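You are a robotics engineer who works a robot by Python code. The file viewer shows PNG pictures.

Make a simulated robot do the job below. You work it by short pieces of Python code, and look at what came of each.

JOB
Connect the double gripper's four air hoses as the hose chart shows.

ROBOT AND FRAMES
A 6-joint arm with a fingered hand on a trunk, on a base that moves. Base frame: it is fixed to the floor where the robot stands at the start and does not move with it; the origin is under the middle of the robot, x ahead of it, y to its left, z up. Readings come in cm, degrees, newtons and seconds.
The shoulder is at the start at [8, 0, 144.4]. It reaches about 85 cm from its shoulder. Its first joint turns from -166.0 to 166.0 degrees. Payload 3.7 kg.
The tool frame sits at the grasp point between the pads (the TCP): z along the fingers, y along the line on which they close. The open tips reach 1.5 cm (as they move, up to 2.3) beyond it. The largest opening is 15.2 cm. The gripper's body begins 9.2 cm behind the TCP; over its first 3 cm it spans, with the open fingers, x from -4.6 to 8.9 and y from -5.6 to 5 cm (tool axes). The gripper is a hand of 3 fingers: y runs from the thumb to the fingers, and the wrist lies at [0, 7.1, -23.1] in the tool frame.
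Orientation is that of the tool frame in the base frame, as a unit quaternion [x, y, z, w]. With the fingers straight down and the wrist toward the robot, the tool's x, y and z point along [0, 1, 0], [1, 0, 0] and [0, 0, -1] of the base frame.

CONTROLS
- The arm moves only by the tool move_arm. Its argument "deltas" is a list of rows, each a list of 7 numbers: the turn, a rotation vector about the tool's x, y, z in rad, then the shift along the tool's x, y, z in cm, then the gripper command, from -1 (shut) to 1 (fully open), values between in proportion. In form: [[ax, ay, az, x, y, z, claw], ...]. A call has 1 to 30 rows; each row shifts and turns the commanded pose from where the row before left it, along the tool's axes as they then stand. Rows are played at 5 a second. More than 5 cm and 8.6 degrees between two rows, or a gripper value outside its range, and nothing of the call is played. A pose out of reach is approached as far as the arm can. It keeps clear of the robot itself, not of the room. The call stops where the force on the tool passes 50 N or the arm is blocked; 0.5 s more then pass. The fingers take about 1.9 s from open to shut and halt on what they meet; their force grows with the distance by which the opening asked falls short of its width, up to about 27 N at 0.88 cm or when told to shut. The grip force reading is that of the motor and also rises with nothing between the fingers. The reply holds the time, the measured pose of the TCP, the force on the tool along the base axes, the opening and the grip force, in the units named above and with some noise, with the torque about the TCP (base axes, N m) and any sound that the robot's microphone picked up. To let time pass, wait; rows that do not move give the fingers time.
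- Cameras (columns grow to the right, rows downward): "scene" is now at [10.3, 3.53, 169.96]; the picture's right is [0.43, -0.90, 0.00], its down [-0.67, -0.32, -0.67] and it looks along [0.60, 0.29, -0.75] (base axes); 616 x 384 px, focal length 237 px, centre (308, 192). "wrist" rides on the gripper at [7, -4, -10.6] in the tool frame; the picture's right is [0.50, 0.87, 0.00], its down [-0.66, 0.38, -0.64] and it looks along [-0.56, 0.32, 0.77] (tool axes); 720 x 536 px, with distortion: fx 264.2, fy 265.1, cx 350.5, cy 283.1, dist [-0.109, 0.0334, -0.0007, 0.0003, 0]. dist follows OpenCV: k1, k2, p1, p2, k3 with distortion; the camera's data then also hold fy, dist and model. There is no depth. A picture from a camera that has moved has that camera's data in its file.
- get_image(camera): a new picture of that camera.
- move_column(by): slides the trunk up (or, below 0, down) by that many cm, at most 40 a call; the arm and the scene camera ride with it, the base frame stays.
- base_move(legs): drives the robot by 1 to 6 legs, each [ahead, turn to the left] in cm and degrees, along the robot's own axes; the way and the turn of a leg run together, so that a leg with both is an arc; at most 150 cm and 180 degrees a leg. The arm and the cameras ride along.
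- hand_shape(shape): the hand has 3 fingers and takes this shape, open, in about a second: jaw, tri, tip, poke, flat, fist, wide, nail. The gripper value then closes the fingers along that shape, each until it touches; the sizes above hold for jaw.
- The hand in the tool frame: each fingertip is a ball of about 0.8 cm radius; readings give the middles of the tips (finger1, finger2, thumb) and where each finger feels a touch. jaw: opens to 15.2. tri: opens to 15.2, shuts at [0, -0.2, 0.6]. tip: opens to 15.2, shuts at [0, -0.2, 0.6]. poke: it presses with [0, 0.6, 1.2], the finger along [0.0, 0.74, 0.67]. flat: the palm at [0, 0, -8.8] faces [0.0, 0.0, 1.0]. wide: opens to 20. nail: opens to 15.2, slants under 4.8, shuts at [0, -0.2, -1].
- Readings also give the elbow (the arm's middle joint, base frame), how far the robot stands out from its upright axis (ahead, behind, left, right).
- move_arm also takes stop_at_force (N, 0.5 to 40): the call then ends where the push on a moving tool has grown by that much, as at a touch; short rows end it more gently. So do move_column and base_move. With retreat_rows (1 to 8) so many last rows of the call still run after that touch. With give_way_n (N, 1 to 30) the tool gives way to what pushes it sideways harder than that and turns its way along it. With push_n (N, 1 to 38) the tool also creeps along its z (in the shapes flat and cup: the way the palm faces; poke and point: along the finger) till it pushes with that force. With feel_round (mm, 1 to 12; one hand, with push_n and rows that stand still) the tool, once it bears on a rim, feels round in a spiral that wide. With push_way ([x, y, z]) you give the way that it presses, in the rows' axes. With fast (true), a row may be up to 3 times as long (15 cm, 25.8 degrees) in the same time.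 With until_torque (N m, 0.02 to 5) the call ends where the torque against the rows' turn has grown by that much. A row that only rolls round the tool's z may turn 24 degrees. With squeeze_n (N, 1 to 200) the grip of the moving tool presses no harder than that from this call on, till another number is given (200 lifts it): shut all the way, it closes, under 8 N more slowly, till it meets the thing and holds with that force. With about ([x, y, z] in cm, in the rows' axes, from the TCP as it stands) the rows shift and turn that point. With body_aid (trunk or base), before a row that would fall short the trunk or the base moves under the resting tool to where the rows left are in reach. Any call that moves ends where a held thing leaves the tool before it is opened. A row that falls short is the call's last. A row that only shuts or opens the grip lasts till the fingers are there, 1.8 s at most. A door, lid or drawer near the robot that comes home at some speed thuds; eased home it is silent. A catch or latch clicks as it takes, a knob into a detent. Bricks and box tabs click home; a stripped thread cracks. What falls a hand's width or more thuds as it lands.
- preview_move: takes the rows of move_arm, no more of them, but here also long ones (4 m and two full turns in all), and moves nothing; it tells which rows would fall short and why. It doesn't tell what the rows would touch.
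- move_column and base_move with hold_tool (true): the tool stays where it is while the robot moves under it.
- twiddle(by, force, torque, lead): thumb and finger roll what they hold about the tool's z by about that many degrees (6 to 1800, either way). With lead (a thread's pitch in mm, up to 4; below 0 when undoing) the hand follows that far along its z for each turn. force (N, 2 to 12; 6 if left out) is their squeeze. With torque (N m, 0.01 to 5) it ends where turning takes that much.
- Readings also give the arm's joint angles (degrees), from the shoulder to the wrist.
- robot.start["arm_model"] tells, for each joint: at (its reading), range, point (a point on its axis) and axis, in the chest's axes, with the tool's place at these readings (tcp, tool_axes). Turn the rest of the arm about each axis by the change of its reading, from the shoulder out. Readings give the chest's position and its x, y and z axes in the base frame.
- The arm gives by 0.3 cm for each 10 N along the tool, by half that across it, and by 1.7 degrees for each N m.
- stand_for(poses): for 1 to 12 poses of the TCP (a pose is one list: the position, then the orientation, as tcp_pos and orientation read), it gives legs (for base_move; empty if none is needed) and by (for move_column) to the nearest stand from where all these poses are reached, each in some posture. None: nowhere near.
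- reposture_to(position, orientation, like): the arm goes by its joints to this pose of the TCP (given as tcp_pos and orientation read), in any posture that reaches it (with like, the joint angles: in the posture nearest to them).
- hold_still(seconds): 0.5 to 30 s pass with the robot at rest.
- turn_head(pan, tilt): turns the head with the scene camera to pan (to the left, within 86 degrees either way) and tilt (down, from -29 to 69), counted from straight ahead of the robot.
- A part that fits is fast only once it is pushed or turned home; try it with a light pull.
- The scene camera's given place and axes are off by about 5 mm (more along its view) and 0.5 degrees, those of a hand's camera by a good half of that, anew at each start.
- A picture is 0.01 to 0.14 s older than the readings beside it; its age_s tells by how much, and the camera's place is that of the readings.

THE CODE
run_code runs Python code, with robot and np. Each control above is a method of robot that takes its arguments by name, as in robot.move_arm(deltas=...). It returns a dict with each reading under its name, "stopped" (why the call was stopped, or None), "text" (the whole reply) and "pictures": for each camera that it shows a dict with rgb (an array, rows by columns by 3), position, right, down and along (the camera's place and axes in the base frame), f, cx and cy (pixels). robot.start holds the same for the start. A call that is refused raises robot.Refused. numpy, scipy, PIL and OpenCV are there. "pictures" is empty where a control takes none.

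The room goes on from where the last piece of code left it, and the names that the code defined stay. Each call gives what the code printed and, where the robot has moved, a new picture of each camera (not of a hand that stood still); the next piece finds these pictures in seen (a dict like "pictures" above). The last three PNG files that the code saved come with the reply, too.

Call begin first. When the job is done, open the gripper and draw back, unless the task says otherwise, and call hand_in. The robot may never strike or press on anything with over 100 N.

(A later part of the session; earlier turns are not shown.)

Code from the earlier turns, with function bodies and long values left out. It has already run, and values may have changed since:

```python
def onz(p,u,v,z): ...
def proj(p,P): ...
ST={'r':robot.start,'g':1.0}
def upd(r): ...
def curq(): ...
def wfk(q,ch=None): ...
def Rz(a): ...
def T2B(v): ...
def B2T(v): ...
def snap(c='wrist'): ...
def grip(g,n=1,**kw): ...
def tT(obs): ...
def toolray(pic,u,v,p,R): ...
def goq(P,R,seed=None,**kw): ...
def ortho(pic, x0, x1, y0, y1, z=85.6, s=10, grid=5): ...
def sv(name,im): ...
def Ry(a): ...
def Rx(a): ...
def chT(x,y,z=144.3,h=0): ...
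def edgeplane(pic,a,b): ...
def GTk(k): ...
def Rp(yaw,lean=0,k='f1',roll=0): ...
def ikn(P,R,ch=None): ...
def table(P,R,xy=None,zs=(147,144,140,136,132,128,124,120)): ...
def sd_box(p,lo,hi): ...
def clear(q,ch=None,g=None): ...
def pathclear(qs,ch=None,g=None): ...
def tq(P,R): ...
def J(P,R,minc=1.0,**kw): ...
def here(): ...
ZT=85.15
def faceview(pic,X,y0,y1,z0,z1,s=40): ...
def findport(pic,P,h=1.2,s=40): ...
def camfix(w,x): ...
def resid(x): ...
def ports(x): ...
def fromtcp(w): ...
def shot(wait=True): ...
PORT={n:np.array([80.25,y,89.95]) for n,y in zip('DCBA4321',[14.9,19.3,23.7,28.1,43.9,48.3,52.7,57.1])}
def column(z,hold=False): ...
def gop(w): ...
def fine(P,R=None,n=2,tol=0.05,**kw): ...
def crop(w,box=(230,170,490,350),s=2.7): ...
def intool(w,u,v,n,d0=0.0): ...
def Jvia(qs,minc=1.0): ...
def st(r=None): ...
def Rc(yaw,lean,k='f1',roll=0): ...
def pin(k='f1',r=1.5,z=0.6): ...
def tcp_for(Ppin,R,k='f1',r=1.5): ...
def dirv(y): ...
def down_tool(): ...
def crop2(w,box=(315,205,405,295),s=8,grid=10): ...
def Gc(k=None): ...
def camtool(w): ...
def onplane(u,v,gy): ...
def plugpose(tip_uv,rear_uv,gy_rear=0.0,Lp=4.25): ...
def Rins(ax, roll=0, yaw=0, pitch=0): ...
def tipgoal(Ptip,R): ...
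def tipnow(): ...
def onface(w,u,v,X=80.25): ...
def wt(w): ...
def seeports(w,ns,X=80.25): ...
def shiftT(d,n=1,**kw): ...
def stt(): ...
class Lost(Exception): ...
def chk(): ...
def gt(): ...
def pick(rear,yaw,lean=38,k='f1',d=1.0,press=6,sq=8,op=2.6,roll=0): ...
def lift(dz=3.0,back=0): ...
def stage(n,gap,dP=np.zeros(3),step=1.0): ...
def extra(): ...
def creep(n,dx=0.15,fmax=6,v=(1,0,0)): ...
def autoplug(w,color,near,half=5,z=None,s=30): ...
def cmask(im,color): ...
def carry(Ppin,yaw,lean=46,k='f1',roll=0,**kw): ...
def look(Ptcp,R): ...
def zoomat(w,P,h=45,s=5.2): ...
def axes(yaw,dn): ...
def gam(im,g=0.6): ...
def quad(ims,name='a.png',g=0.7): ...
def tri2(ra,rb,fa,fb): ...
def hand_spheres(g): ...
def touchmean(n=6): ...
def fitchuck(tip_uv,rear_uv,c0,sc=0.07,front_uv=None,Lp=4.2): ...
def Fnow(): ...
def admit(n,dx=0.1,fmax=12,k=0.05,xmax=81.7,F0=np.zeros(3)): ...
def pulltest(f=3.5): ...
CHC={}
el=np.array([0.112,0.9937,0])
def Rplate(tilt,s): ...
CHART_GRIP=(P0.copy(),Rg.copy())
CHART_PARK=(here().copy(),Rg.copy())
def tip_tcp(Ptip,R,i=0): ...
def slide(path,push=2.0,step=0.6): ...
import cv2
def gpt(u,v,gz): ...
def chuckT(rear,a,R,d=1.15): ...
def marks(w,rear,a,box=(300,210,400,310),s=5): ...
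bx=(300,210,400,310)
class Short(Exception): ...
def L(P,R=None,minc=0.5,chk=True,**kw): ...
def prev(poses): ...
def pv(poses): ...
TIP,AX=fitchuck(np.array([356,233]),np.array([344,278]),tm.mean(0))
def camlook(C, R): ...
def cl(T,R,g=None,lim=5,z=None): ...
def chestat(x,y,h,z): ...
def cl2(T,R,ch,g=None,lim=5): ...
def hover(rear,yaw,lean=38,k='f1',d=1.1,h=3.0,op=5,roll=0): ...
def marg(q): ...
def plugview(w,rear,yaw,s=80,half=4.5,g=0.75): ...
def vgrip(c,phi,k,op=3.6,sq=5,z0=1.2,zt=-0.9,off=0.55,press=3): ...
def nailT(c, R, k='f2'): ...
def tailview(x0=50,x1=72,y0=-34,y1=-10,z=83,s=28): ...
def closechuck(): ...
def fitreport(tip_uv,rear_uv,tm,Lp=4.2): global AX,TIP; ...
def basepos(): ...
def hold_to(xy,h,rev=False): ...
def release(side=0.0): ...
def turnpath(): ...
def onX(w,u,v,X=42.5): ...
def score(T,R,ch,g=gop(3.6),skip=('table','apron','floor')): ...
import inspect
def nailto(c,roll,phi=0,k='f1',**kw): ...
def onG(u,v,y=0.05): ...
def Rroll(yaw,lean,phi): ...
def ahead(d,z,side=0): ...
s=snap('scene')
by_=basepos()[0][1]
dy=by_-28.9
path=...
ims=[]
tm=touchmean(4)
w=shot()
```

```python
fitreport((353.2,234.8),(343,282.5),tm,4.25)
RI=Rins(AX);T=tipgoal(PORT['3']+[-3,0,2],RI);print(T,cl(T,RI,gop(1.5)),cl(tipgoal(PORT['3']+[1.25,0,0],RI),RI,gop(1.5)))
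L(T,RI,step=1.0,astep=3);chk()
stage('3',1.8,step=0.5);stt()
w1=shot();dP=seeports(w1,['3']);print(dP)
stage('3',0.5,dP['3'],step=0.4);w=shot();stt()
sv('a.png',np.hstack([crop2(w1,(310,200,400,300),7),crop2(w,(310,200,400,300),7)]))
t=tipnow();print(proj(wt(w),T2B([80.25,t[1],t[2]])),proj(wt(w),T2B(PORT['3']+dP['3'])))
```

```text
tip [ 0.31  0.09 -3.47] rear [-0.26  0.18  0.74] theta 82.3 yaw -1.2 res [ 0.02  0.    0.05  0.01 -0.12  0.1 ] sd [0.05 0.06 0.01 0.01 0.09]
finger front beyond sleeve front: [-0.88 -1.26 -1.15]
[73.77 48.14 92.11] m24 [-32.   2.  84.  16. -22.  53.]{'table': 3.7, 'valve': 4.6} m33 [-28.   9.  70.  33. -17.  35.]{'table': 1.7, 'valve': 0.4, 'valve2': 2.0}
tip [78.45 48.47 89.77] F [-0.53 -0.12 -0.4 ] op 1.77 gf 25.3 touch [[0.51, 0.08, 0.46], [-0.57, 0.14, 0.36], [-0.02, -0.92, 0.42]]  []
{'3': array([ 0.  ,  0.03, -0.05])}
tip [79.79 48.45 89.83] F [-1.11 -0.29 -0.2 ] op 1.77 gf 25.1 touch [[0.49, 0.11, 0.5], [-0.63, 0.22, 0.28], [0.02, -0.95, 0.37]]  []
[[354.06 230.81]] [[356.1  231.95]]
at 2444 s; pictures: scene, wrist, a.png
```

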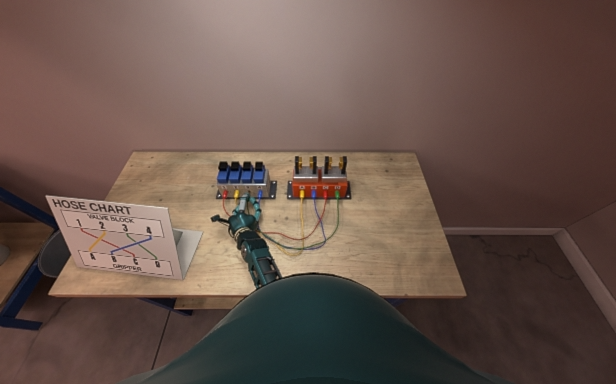

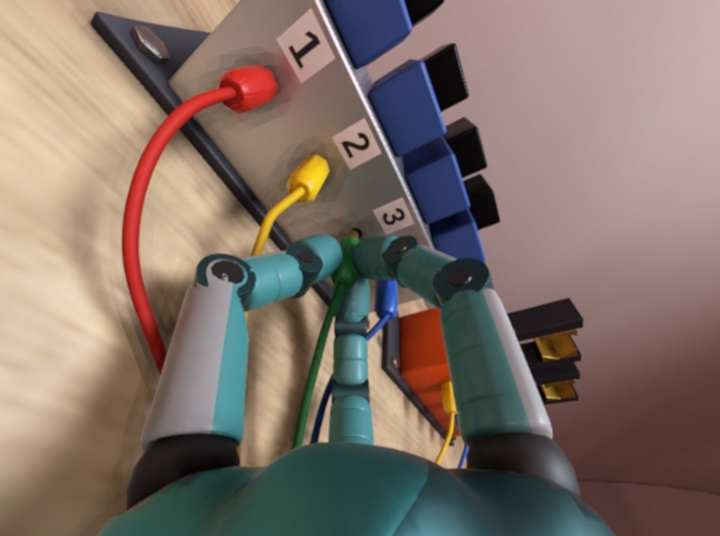

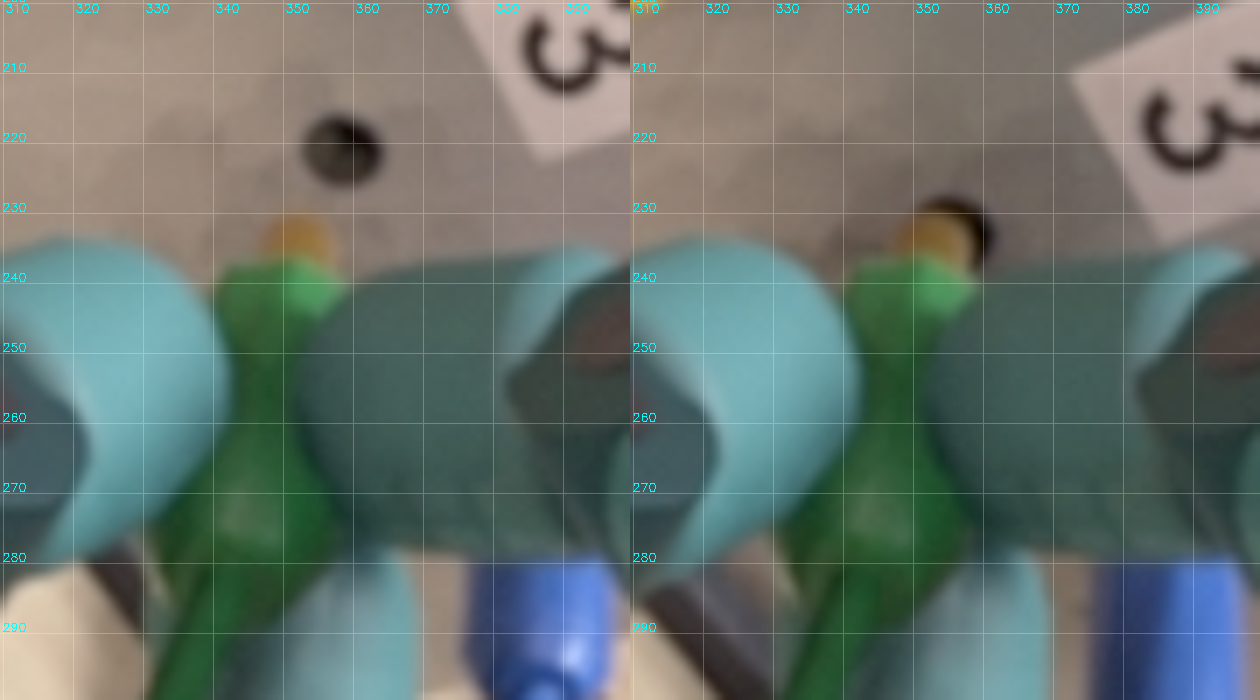

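```python
d=onX(w,355.6,232.6,80.25)-onX(w,353.3,231.6,80.25);print(d)
shiftT(d+[0.05,0,0],1)
creep(9,0.13,4.5)
w=shot(False);sv('a.png',crop2(w,(310,200,400,300),7))
```

```text
[ 0.   -0.12  0.09]
[79.99 48.37 89.98] F [-1.35  0.56 -0.05] gf 25.0 [[0.5, 0.1, -0.5], [-0.4, -0.6, -0.3], [-0.5, 0.8, -0.3]] 
[80.08 48.24 89.98] F [-1.72  0.76  0.35] gf 24.8 [[0.5, 0.1, -0.6], [-0.4, -0.4, -0.3], [-0.4, 0.8, -0.4]] 
[80.09 48.25 89.99] F [-1.84  0.62  0.37] gf 25.3 [[0.5, 0.1, -0.5], [-0.4, -0.6, -0.3], [-0.5, 0.8, -0.3]] 
[80.32 48.2  89.97] F [-3.78  1.04  0.93] gf 25.2 [[0.5, 0.1, -0.5], [-0.4, -0.4, -0.3], [-0.5, 0.8, -0.4]] 
[80.38 48.21 89.98] F [-4.64  1.13  0.99] gf 25.2 [[0.4, 0.2, -0.5], [-0.5, -0.5, -0.4], [-0.5, 0.8, -0.4]]
at 2449 s; pictures: scene, wrist, a.png
```

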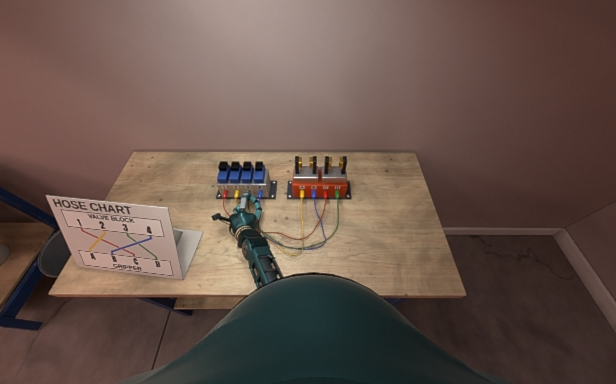

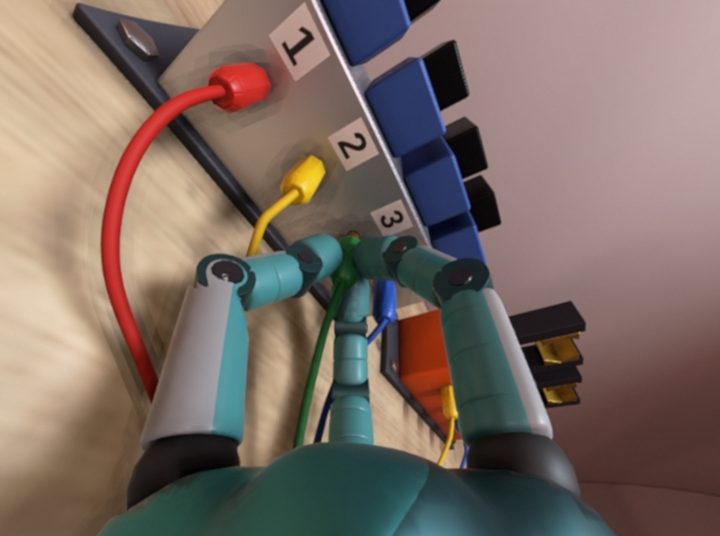

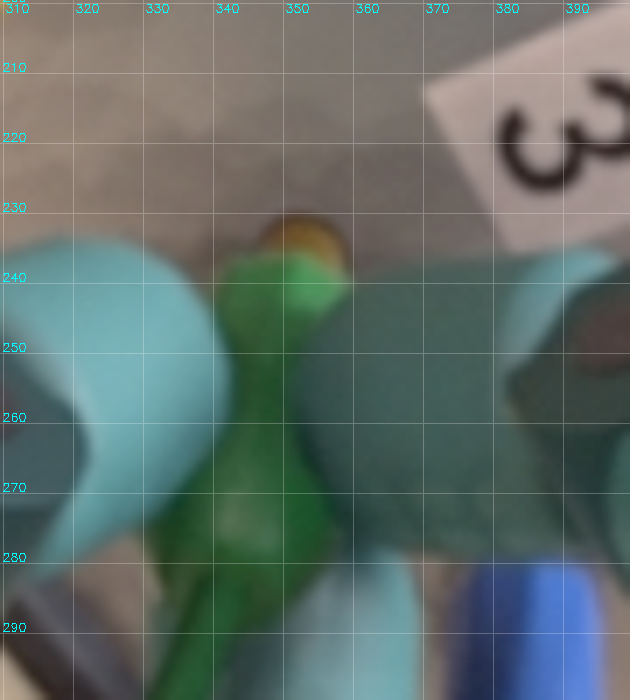

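```python
admit(10,0.1,13,F0=np.array([0,0.4,0.3]))
w1=shot(False)
if not extra(): admit(10,0.1,20,F0=np.array([0,0.4,0.3]))
w=shot(False);sv('a.png',np.hstack([crop2(w1,(310,200,400,300),7),crop2(w,(310,200,400,300),7)]))
```

```text
[80.3  48.25 89.99] F [-5.05  1.06  0.6 ] gf 25.0 [[0.5, 0.1, -0.5], [-0.4, -0.5, -0.3], [-0.4, 0.8, -0.4]] 
[80.35 48.27 89.97] F [-6.42  0.64  1.18] gf 25.2 [[0.5, 0.1, -0.4], [-0.5, -0.5, -0.3], [-0.5, 0.7, -0.4]] 
[80.61 48.2  90.06] F [-5.57 -0.23  0.12] gf 24.8 [[0.5, 0.2, -0.4], [-0.4, -0.5, -0.3], [-0.4, 0.8, -0.4]] 
[80.63 48.2  90.07] F [-7.03  0.41  0.56] gf 24.8 [[0.5, 0.1, -0.4], [-0.5, -0.4, -0.3], [-0.4, 0.8, -0.4]] 
[80.66 48.34 89.95] F [-8.06  0.4   0.61] gf 25.0 [[0.5, 0.2, -0.4], [-0.4, -0.5, -0.3], [-0.4, 0.8, -0.4]] 
[80.67 48.32 89.93] F [-9.28  0.37  1.61] gf 24.9 [[0.5, 0.2, -0.4], [-0.3, -0.4, -0.3], [-0.4, 0.7, -0.4]] 
[80.7  48.34 89.93] F [-10.28   0.36   1.  ] gf 25.0 [[0.5, 0.2, -0.4], [-0.4, -0.4, -0.2], [-0.4, 0.8, -0.4]] 
[80.76 48.29 89.98] F [-11.76   0.22   1.17] gf 24.9 [[0.5, 0.2, -0.4], [-0.4, -0.4, -0.3], [-0.5, 0.7, -0.3]] 
[80.78 48.28 90.02] F [-11.79   1.18   0.41] gf 25.2 [[0.5, 0.1, -0.5], [-0.4, -0.4, -0.3], [-0.4, 0.8, -0.4]] 
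[80.9 48.4 90. ] F [-13.46   0.34   1.06] gf 25.9 [[0.4, 0.1, -0.4], [-0.4, -0.5, -0.2], [-0.4, 0.7, -0.4]] 
[80.92 48.4  90.01] F [-14.03   1.19   0.8 ] gf 24.9 [[0.5, 0.2, -0.4], [-0.4, -0.5, -0.3], [-0.4, 0.8, -0.4]] 
[81.02 48.28 90.1 ] F [-15.58   0.45   0.66] gf 24.7 [[0.5, 0.2, -0.4], [-0.5, -0.5, -0.4], [-0.4, 0.8, -0.3]] 
[81.27 48.3  90.05] F [-13.21   0.1    0.18] gf 24.8 [[0.5, 0.1, -0.4], [-0.4, -0.5, -0.3], [-0.5, 0.8, -0.4]] ['heard: snap']
at 2460 s; pictures: scene, wrist, a.png
```

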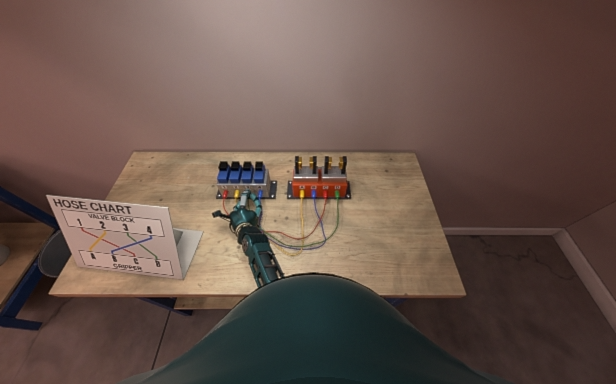

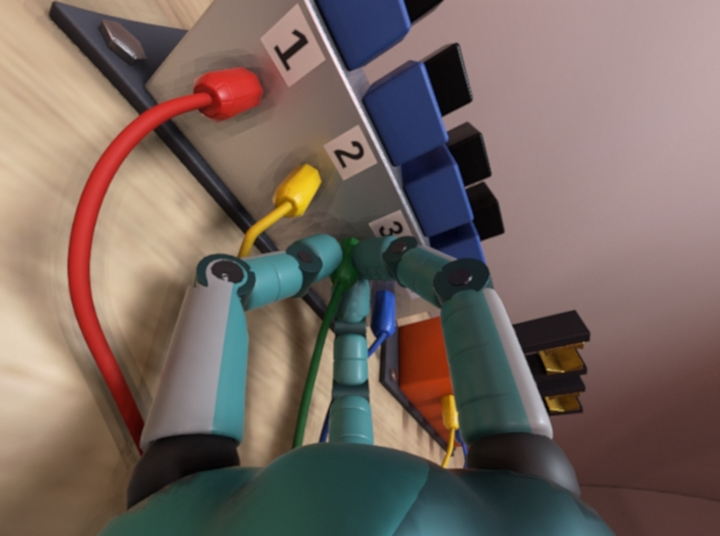

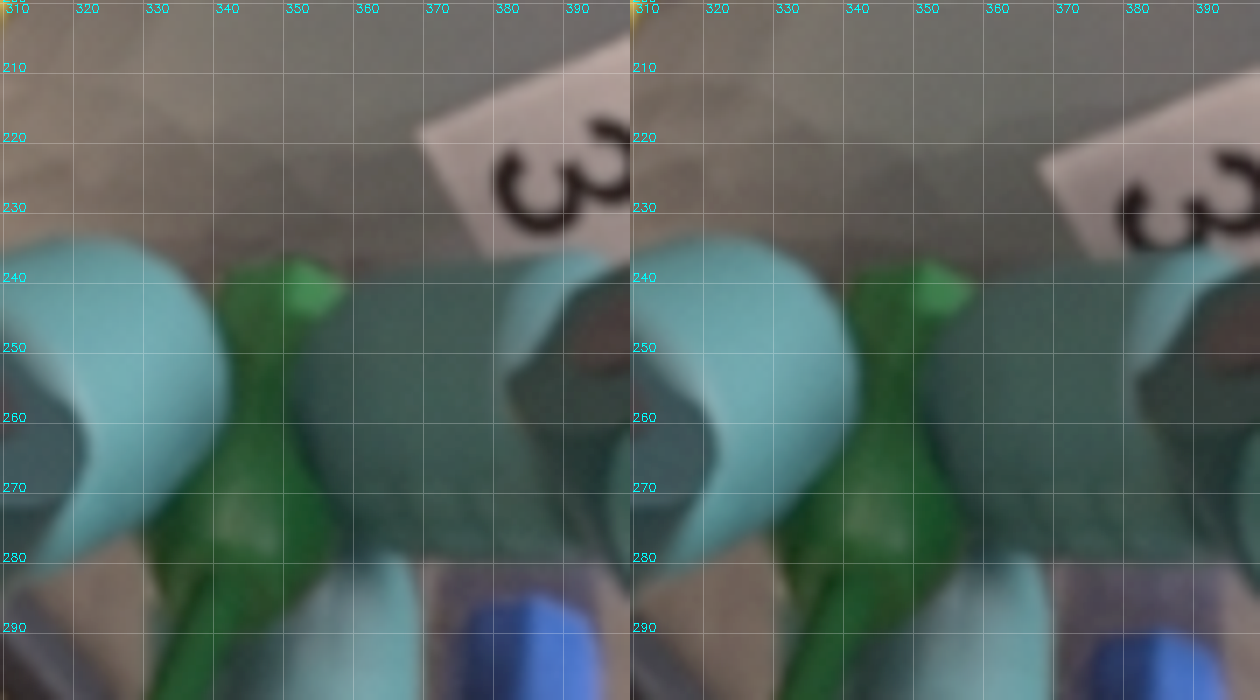

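```python
pulltest(3)
release(0)
L([68,42,106],Rc(0,62),step=1.5)
w=shot();sv('a.png',gam(w['rgb'],0.8));print(here())
column(146.5,hold=True)
L([62,8,104],Rc(0,55),step=2.5)
s=snap('scene');sv('b.png',gam(ortho(s,42,100,0,105,z=ZT+0.3,s=12,grid=5),0.7))
print(CHC,CHART_GRIP[0],CHART_PARK[0]);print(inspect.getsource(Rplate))
```

```text
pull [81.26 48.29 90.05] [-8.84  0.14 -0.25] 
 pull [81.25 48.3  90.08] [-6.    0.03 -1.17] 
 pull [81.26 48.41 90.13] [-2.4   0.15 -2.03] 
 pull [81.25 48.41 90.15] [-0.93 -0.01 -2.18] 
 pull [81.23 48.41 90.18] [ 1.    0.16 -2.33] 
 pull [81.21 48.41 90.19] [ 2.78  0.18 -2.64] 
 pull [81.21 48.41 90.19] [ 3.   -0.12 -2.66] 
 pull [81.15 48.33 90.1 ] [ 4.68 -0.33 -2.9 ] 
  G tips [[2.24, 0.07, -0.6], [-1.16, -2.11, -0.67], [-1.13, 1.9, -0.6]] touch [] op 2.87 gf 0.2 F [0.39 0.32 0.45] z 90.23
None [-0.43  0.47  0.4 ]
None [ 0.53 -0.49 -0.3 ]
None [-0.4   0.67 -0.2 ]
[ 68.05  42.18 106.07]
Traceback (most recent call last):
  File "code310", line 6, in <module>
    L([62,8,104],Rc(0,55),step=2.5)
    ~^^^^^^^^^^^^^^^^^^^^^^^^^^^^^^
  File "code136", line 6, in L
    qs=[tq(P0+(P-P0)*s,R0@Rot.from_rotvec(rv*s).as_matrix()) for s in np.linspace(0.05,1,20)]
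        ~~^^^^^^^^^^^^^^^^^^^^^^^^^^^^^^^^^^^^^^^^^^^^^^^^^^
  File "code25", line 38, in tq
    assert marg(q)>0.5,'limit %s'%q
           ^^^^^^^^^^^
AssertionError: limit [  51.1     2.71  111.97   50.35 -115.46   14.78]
at 2481 s; pictures: scene, wrist, a.png
```

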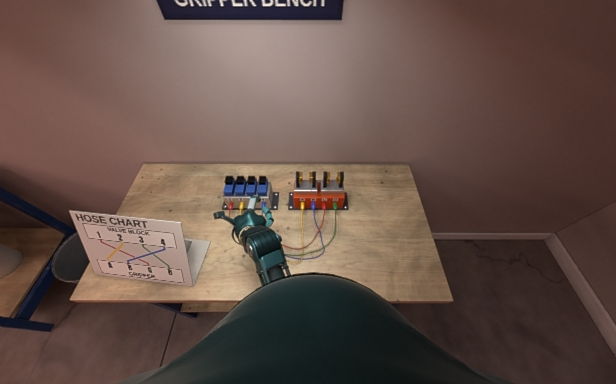

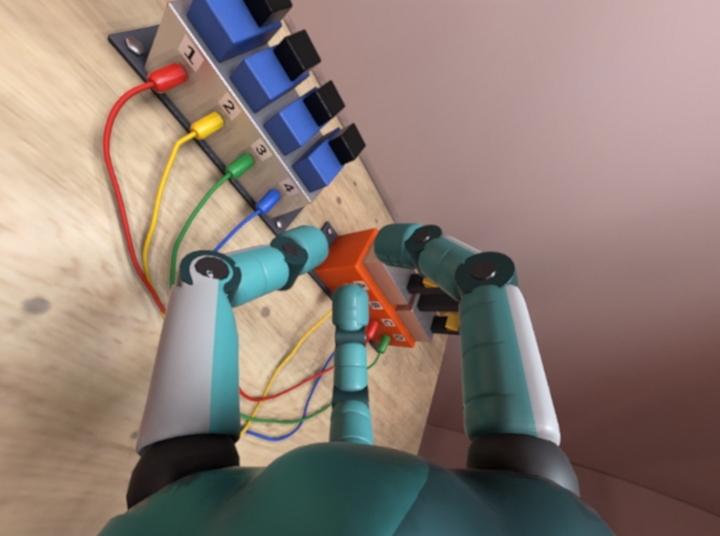

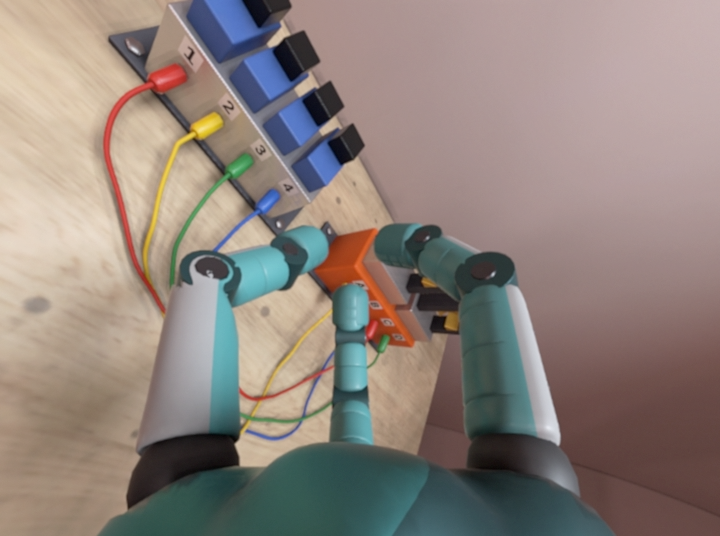

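```python
L([64,2,102],Rc(-25,60),step=2.5)
s=snap('scene');im=gam(ortho(s,42,100,0,105,z=ZT+0.3,s=12,grid=5),0.7)
print(CHC,CHART_GRIP[0],CHART_PARK[0])
sv('b.png',im)
```

```text
off by [-0.01  0.05  0.38] 0.4
{'front': array([48.22, 36.81, 85.09]), 'back': array([65.02, 35.06, 84.92]), 'top': array([ 60.88,  35.58, 107.72]), 'gfoot': array([64.77, 42.37, 85.02]), 'backleft': array([68.77, 69.08, 85.25])} [54.72 38.12 97.1 ] [54.9  67.02 97.09]
at 2485 s; pictures: scene, wrist, b.png
```

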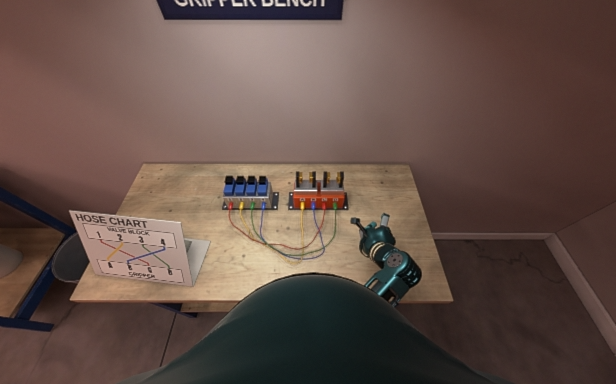

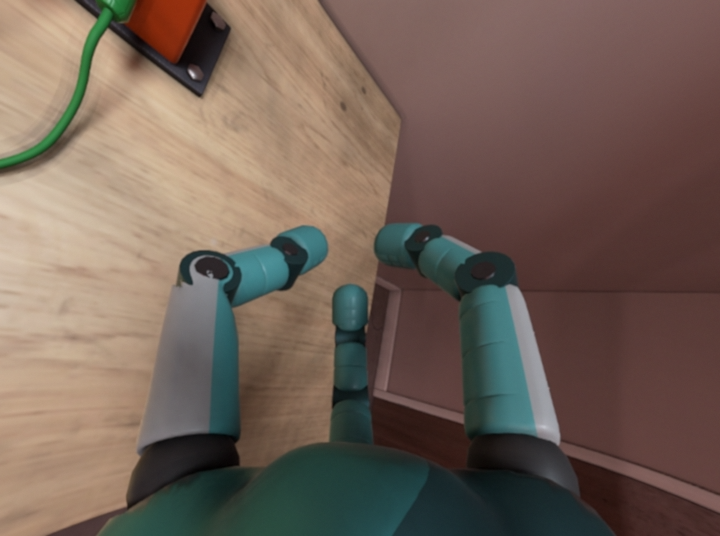

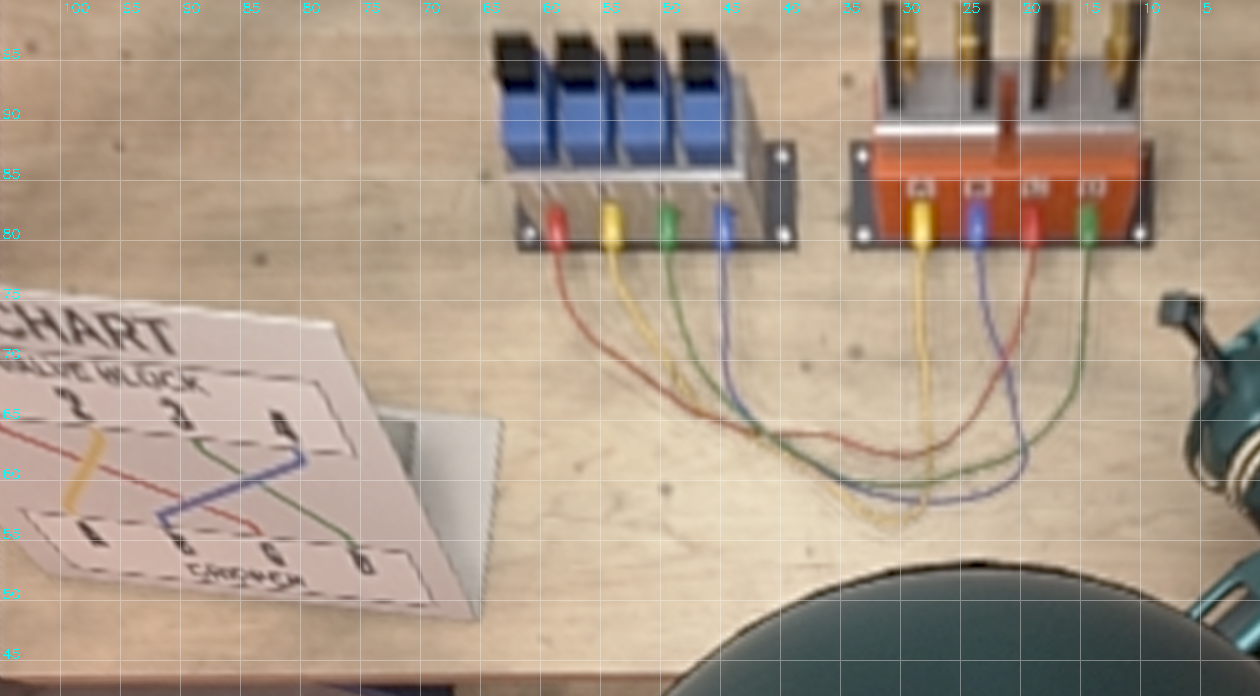

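```python
Pp,Rg=CHART_PARK;P0=np.array(CHART_GRIP[0]);Pp=np.array(Pp);zt=B2T(Rg[:,2]);print(zt,B2T(Rg[:,1]),B2T(Rg[:,0]))
for b in [(17.6,25.2,0.3),(19,9,0),(15,15,0),(10,20,0)]:
    print(b)
    for z_ in (141,146.5):
        print('  ',z_,[cl2(P_,Rg,chestat(*b,z_),gop(5),lim=3) for P_ in (Pp-8*zt,Pp,P0,P0-8*zt)])
print(curq())
```

```text
[-0.06  0.95 -0.3 ] [-0.87  0.1   0.49] [-0.5  -0.29 -0.82]
(17.6, 25.2, 0.3)
   141 ['m20 [ -27.   -3.  107.   27.  -53. -109.]{}', "m25 [-40.   4.  95.  16. -43. -96.]{'chart': 1.3}", 'm15 [  19.   -7.  106.   54.  -80. -149.]{}', 'm19 [  33.   -0.  104.   57.  -94. -153.]{}']
   146.5 ['m20 [ -27.   -3.   95.   32.  -43. -117.]{}', "m26 [ -40.    4.   81.   21.  -31. -103.]{'chart': 1.3}", 'm13 [  19.   -6.   93.   56.  -73. -159.]{}', 'm9 [  33.   -0.   92.   57.  -87. -163.]{}']
(19, 9, 0)
   141 ['m31 [-51.  13.  87.   2. -43. -80.]{}', "m35 [-58.  25.  64.  -8. -32. -68.]{'chart': 1.3}", 'm13 [ -19.   -9.  108.   36.  -53. -121.]{}', 'm11 [  -1.  -10.  115.   45.  -68. -133.]{}']
   146.5 ['m31 [-51.  14.  74.   3. -31. -81.]{}', "m37 [-58.  28.  45. -15. -17. -60.]{'chart': 1.3}", 'm13 [ -19.   -9.   96.   43.  -44. -131.]{}', 'm11 [  -1.  -11.  103.   50.  -60. -142.]{}']
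(15, 15, 0)
   141 ['m32 [-40.  11.  91.  15. -46. -95.]{}', "m36 [-49.  20.  72.   6. -35. -84.]{'chart': 1.3}", 'm18 [  -4.   -5.  104.   45.  -63. -134.]{}', 'm20 [  12.   -3.  107.   51.  -77. -141.]{}']
   146.5 ['m32 [ -40.   11.   78.   19.  -34. -100.]{}', "m38 [-49.  22.  56.   9. -21. -88.]{'chart': 1.3}", 'm19 [  -4.   -4.   91.   51.  -55. -144.]{}', 'm20 [  12.   -3.   95.   54.  -70. -151.]{}']
(10, 20, 0)
   141 ['m36 [ -29.   13.   88.   26.  -49. -109.]{}', "m40 [ -39.   20.   72.   20.  -37. -101.]{'chart': 1.3}", 'm28 [   6.    4.   94.   50.  -69. -142.]{}', 'm26 [  18.    8.   95.   53.  -81. -146.]{}']
   146.5 ['m36 [ -29.   13.   75.   33.  -38. -118.]{}', "m42 [ -39.   23.   55.   29.  -24. -112.]{'chart': 1.3}", 'm20 [   6.    5.   81.   54.  -61. -152.]{}', 'm16 [  18.    8.   83.   56.  -74. -156.]{}']
[ 48.3  -1.6 110.1  44.9 -88.9  25.6]
at 2485 s; pictures: none, as the robot has not moved
```

```python
column(141,hold=True)
grip(gop(5),3,squeeze_n=14)
Pm=Pp-14*zt+[0,0,2];q1=tq(Pm,Rg);q0=curq();print(min(marg(q0+(q1-q0)*s) for s in np.linspace(0,1,30)),np.array([B2T(wfk(q0+(q1-q0)*s)[0]) for s in np.linspace(0,1,9)]).round(0).tolist())
J(Pm,Rg,minc=3)
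L(Pp-8*zt,Rg,step=1.2)
w=shot();im=gam(w['rgb'],0.8).copy()
off=Pp-P0
for k in ('front','top','back','gfoot'):
    uv=proj(wt(w),T2B(CHC[k]+off*[1,1,0]))[0];cv2.circle(im,(int(uv[0]),int(uv[1])),4,(0,255,0),-1)
for s_ in np.linspace(0,1,11):
    uv=proj(wt(w),T2B(CHC['front']*(1-s_)+CHC['top']*s_+off*[1,1,0]))[0];cv2.circle(im,(int(uv[0]),int(uv[1])),2,(255,0,0),-1)
sv('a.png',im)
```

```text
17.911400084608076 [[64.0, 2.0, 102.0], [68.0, 8.0, 105.0], [71.0, 15.0, 107.0], [72.0, 23.0, 108.0], [71.0, 31.0, 109.0], [69.0, 38.0, 109.0], [65.0, 45.0, 108.0], [60.0, 50.0, 106.0], [56.0, 54.0, 103.0]]
J clear {}
jmove err [-0.01  0.02 -0.03] [-0.1   0.02 -0.08 -0.15  0.25 -0.04]
at 2497 s; pictures: scene, wrist, a.png
```

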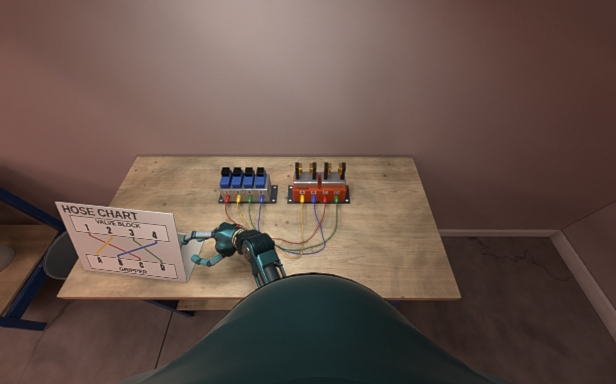

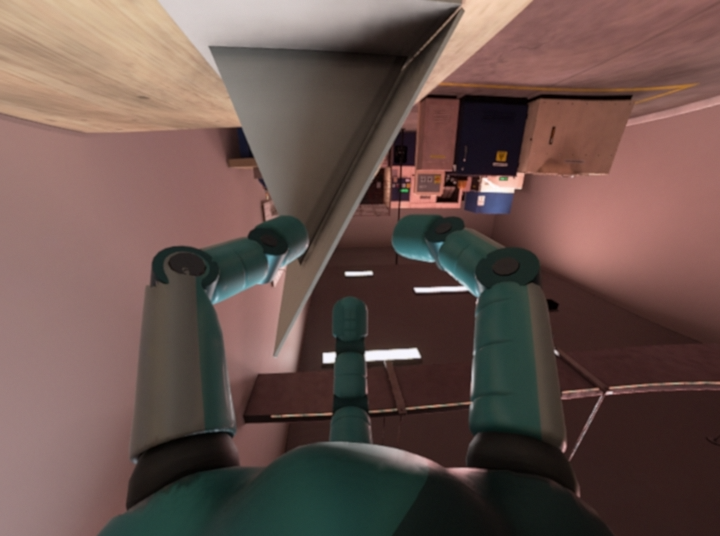

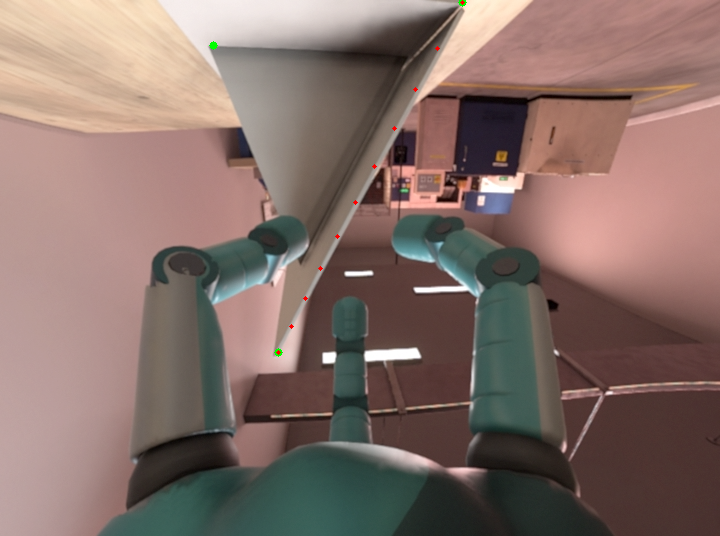

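```python
L(Pp,Rg,chk=False,step=0.6,stop_at_force=3);print(ST['r']['stopped'],here()-Pp);fine(Pp,Rg,n=1)
grip(-1,8,squeeze_n=14);st();w1=shot()
Pq=Pp+(P0-Pp)*0.55
L(Pq,Rg,chk=False,step=0.5,stop_at_force=6);chk();st();w=shot();print(Fnow())
sv('a.png',gam(np.hstack([w1['rgb'],w['rgb']]),0.8))
s=snap('scene');sv('b.png',gam(ortho(s,42,100,0,105,z=ZT+0.3,s=12,grid=5),0.7))
```

```text
None [ 0.03 -0.01  0.03]
op 0.37 gf 13.9 tips [[0.56, 0.26, 0.48], [-0.54, 0.23, 0.5], [0.05, -1.11, 0.57]] touch [[0.29, -0.02, 0.51], [-0.33, 0.0, 0.41], [0.0, -0.5, 0.58]] F [-0.05, 0.24, 0.04] at [54.94 67.03 97.08]  
op 0.41 gf 13.9 tips [[0.56, 0.26, 0.48], [-0.54, 0.23, 0.5], [0.05, -1.11, 0.57]] touch [[0.33, -0.02, 0.46], None, [0.02, -0.7, 0.56]] F [0.3, -0.1, -0.2] at [54.89 51.22 97.16]  
[ 0.12 -0.21  0.35]
at 2513 s; pictures: scene, wrist, a.png, b.png
```

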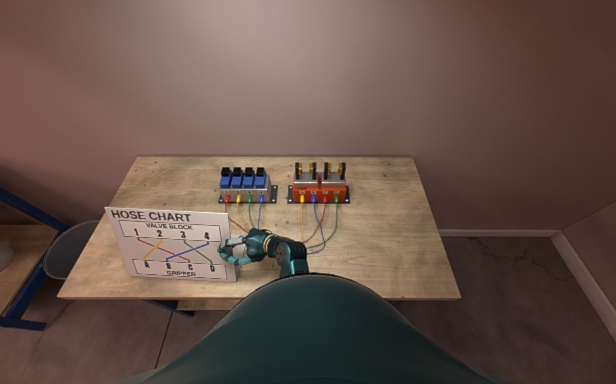

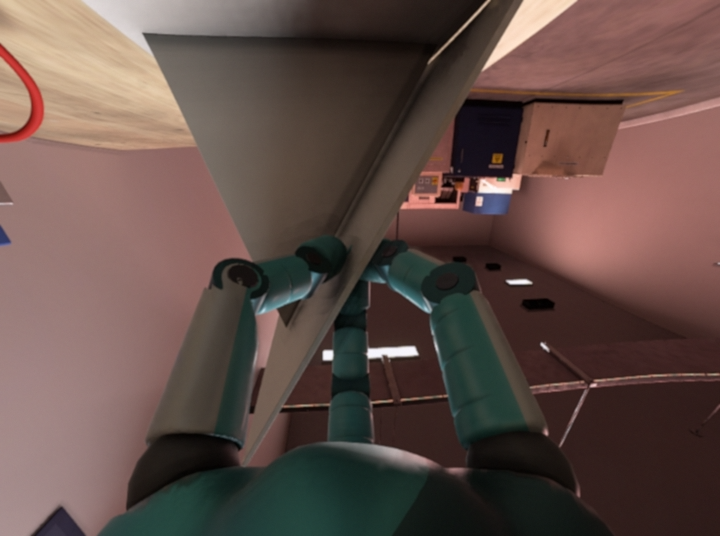

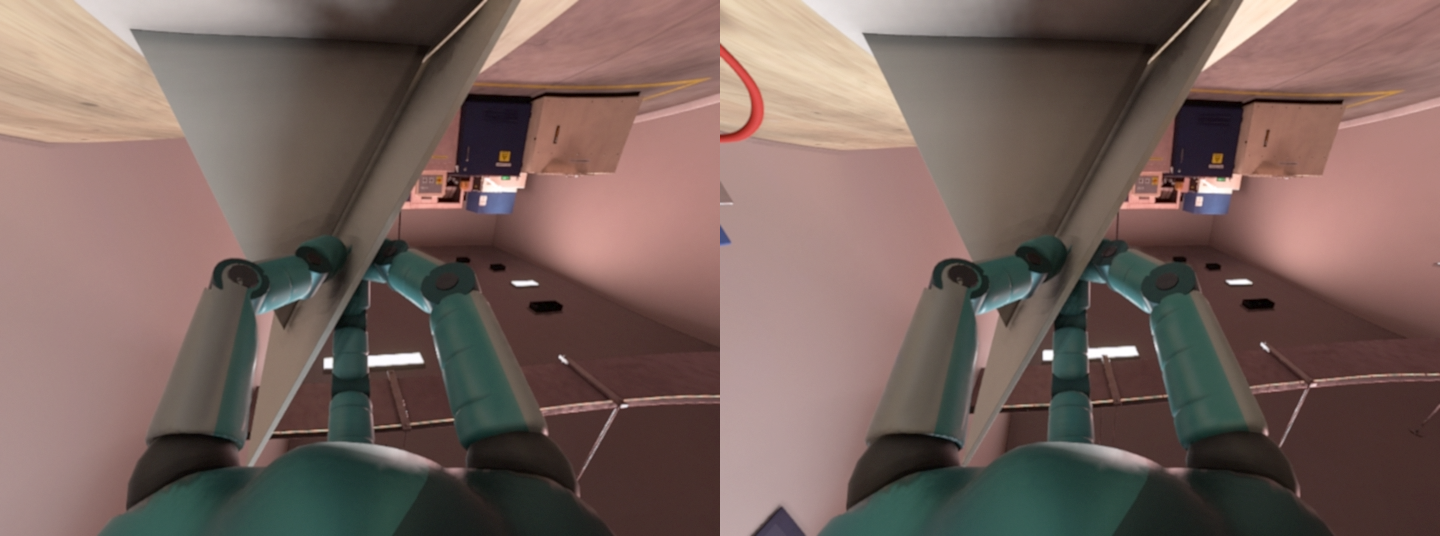

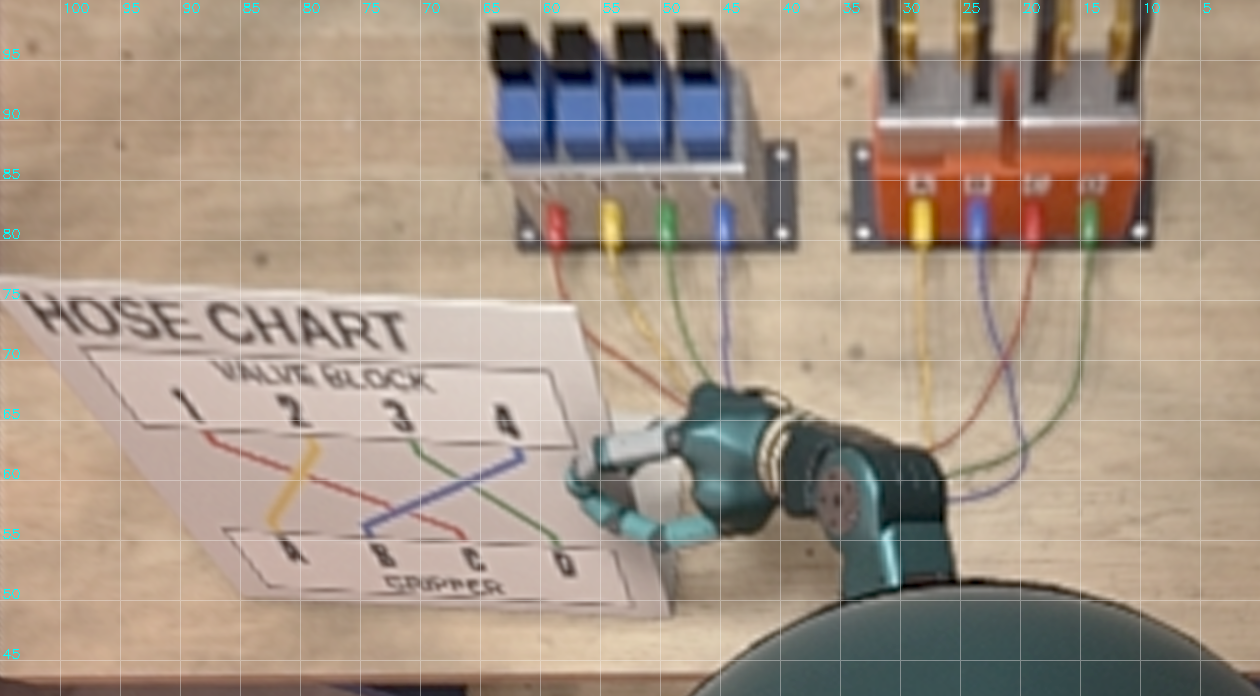

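```python
ims=[]
for P_ in (P0+[-1.2,10,0],P0+[-1.2,5,0],P0+[-1.0,1.0,0]):
    L(P_,Rg,chk=False,step=0.4,stop_at_force=4);chk();w=shot();st();ims.append(w['rgb'][:300])
sv('a.png',gam(np.vstack(ims),0.8))
s=snap('scene');sv('b.png',gam(ortho(s,42,100,0,105,z=ZT+0.3,s=12,grid=5),0.7))
```

```text
op 0.41 gf 14.0 tips [[0.56, 0.26, 0.48], [-0.6, 0.3, 0.38], [0.05, -1.11, 0.57]] touch [[0.28, -0.02, 0.52], None, [0.02, -0.49, 0.64]] F [-0.13, 0.34, -0.28] at [53.46 48.14 97.02]  
op 0.41 gf 14.4 tips [[0.56, 0.26, 0.48], [-0.6, 0.3, 0.38], [0.05, -1.11, 0.57]] touch [None, None, [0.01, -0.55, 0.61]] F [0.33, 0.05, -0.31] at [53.52 43.25 97.05]  
off by [ 0.31 -0.05  0.08] 0.6
op 0.41 gf 13.5 tips [[0.56, 0.26, 0.48], [-0.6, 0.3, 0.38], [0.05, -1.11, 0.57]] touch [None, None, [-0.05, -0.62, 0.54]] F [-0.24, -0.24, 0.26] at [54.   39.04 97.18]
at 2523 s; pictures: scene, wrist, a.png, b.png
```

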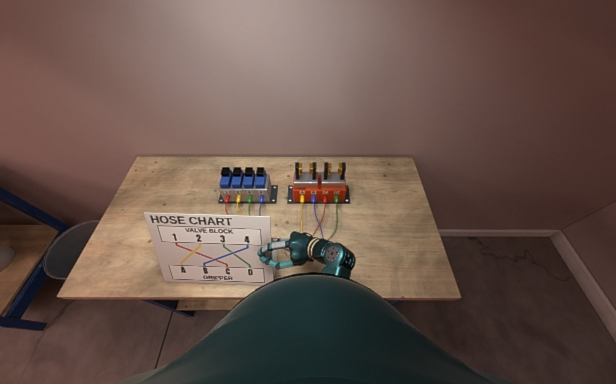

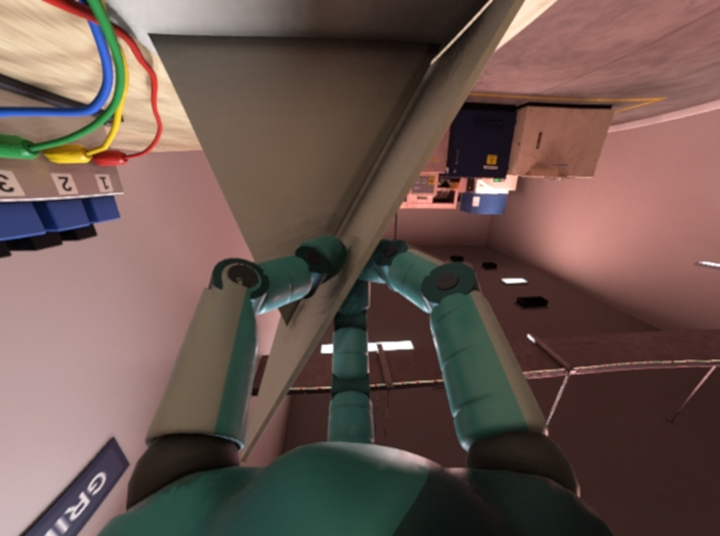

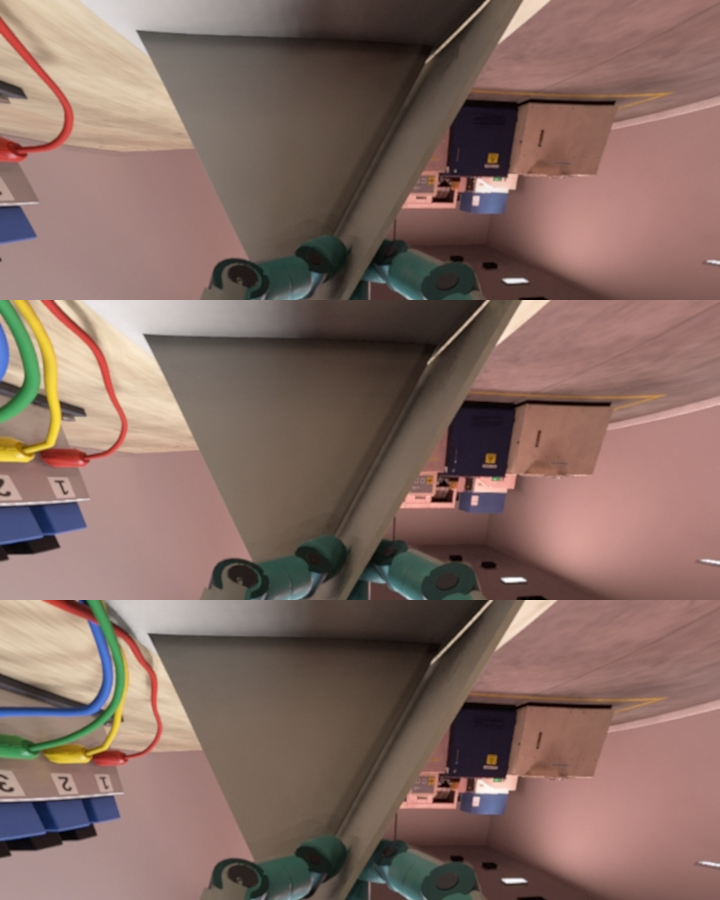

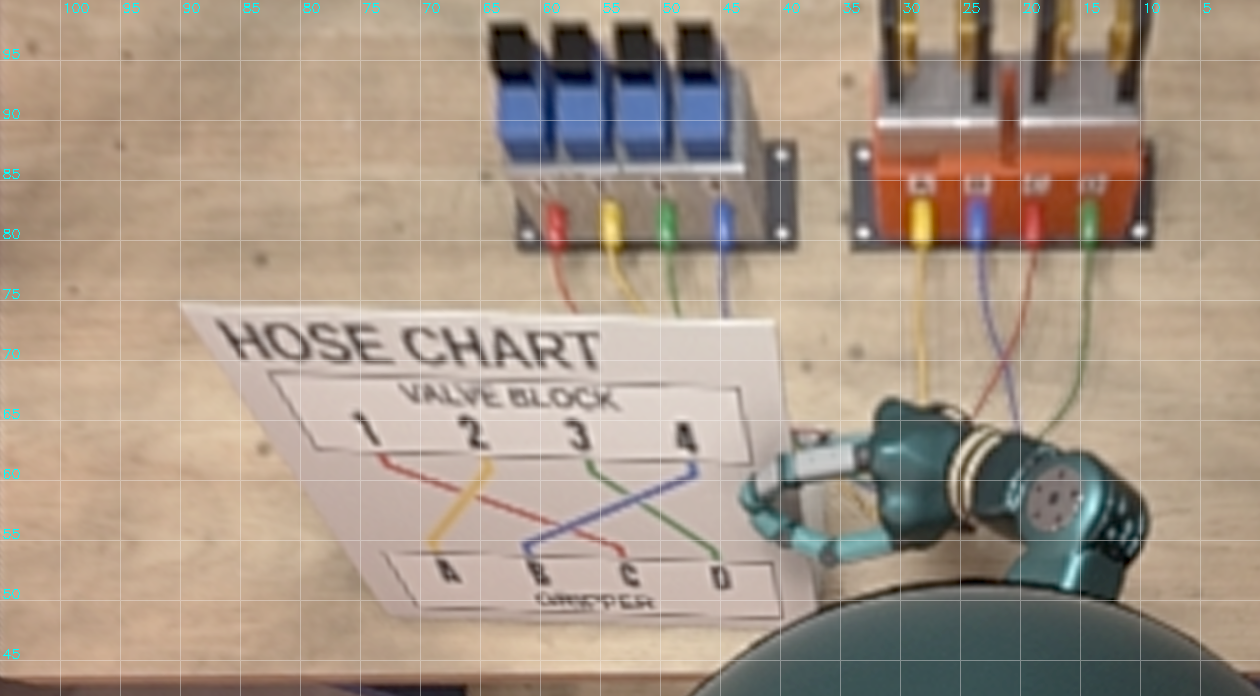

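```python
s=snap('scene')
sv('a.png',np.hstack([crop2(s,(130,200,170,230),12,5),crop2(s,(250,200,290,230),12,5)]))
f=lambda u,v,z=107.7:B2T(onz(s,u,v,z))
a1,b1=f(174,213),f(55,202);a2,b2=f(270,216),f(144,212.5)
ang=lambda a,b:np.degrees(np.arctan2((b-a)[1],(b-a)[0]))
print('parked',a1,b1,ang(a1,b1));print('now',a2,b2,ang(a2,b2));print('orig dir',ang(CHC['back'],CHC['backleft']),el)
```

```text
parked [ 61.53  63.36 107.7 ] [ 64.98  99.24 107.7 ] 84.518889671802
now [ 60.75  36.16 107.7 ] [ 61.64  71.89 107.7 ] 88.57586460389867
orig dir 83.71484580066061 [0.11 0.99 0.  ]
at 2523 s; pictures: a.png
```

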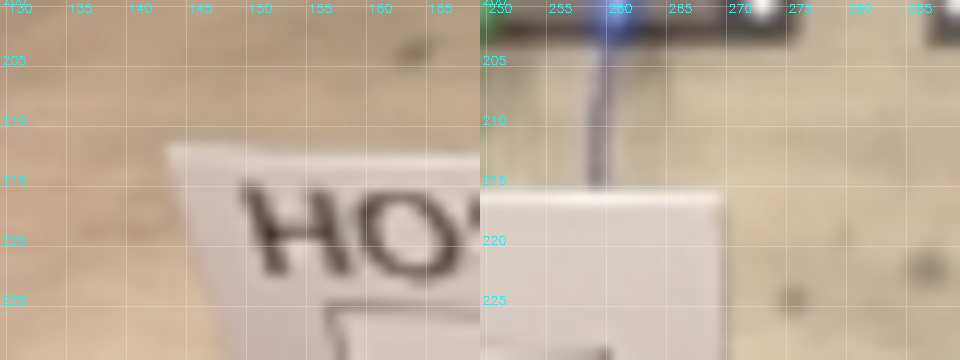

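```python
Rg2=Rz(-5)@Rg
print(cl(P0,Rg2,gop(0.4)))
L(P0+[-0.1,0.1,0],Rg2,chk=False,step=0.2,astep=0.6,stop_at_force=4);chk();upd(robot.hold_still(seconds=1));st()
s=snap('scene')
sv('a.png',np.hstack([crop2(s,(130,195,170,225),12,5),crop2(s,(250,195,290,225),12,5)]))
sv('b.png',gam(ortho(s,42,100,0,105,z=ZT+0.3,s=12,grid=5),0.7))
```

```text
m12 [  20.  -10.  109.   53.  -76. -147.]{'table': 5.0}
off by [-0.39 -0.02 -0.04] 0.5
op 0.42 gf 13.8 tips [[0.48, 0.42, 0.49], [-0.6, 0.27, 0.5], [0.05, -1.11, 0.57]] touch [None, None, [0.05, -0.64, 0.59]] F [-0.71, 0.18, -0.22] at [54.24 38.26 97.06]
at 2526 s; pictures: scene, wrist, a.png, b.png
```

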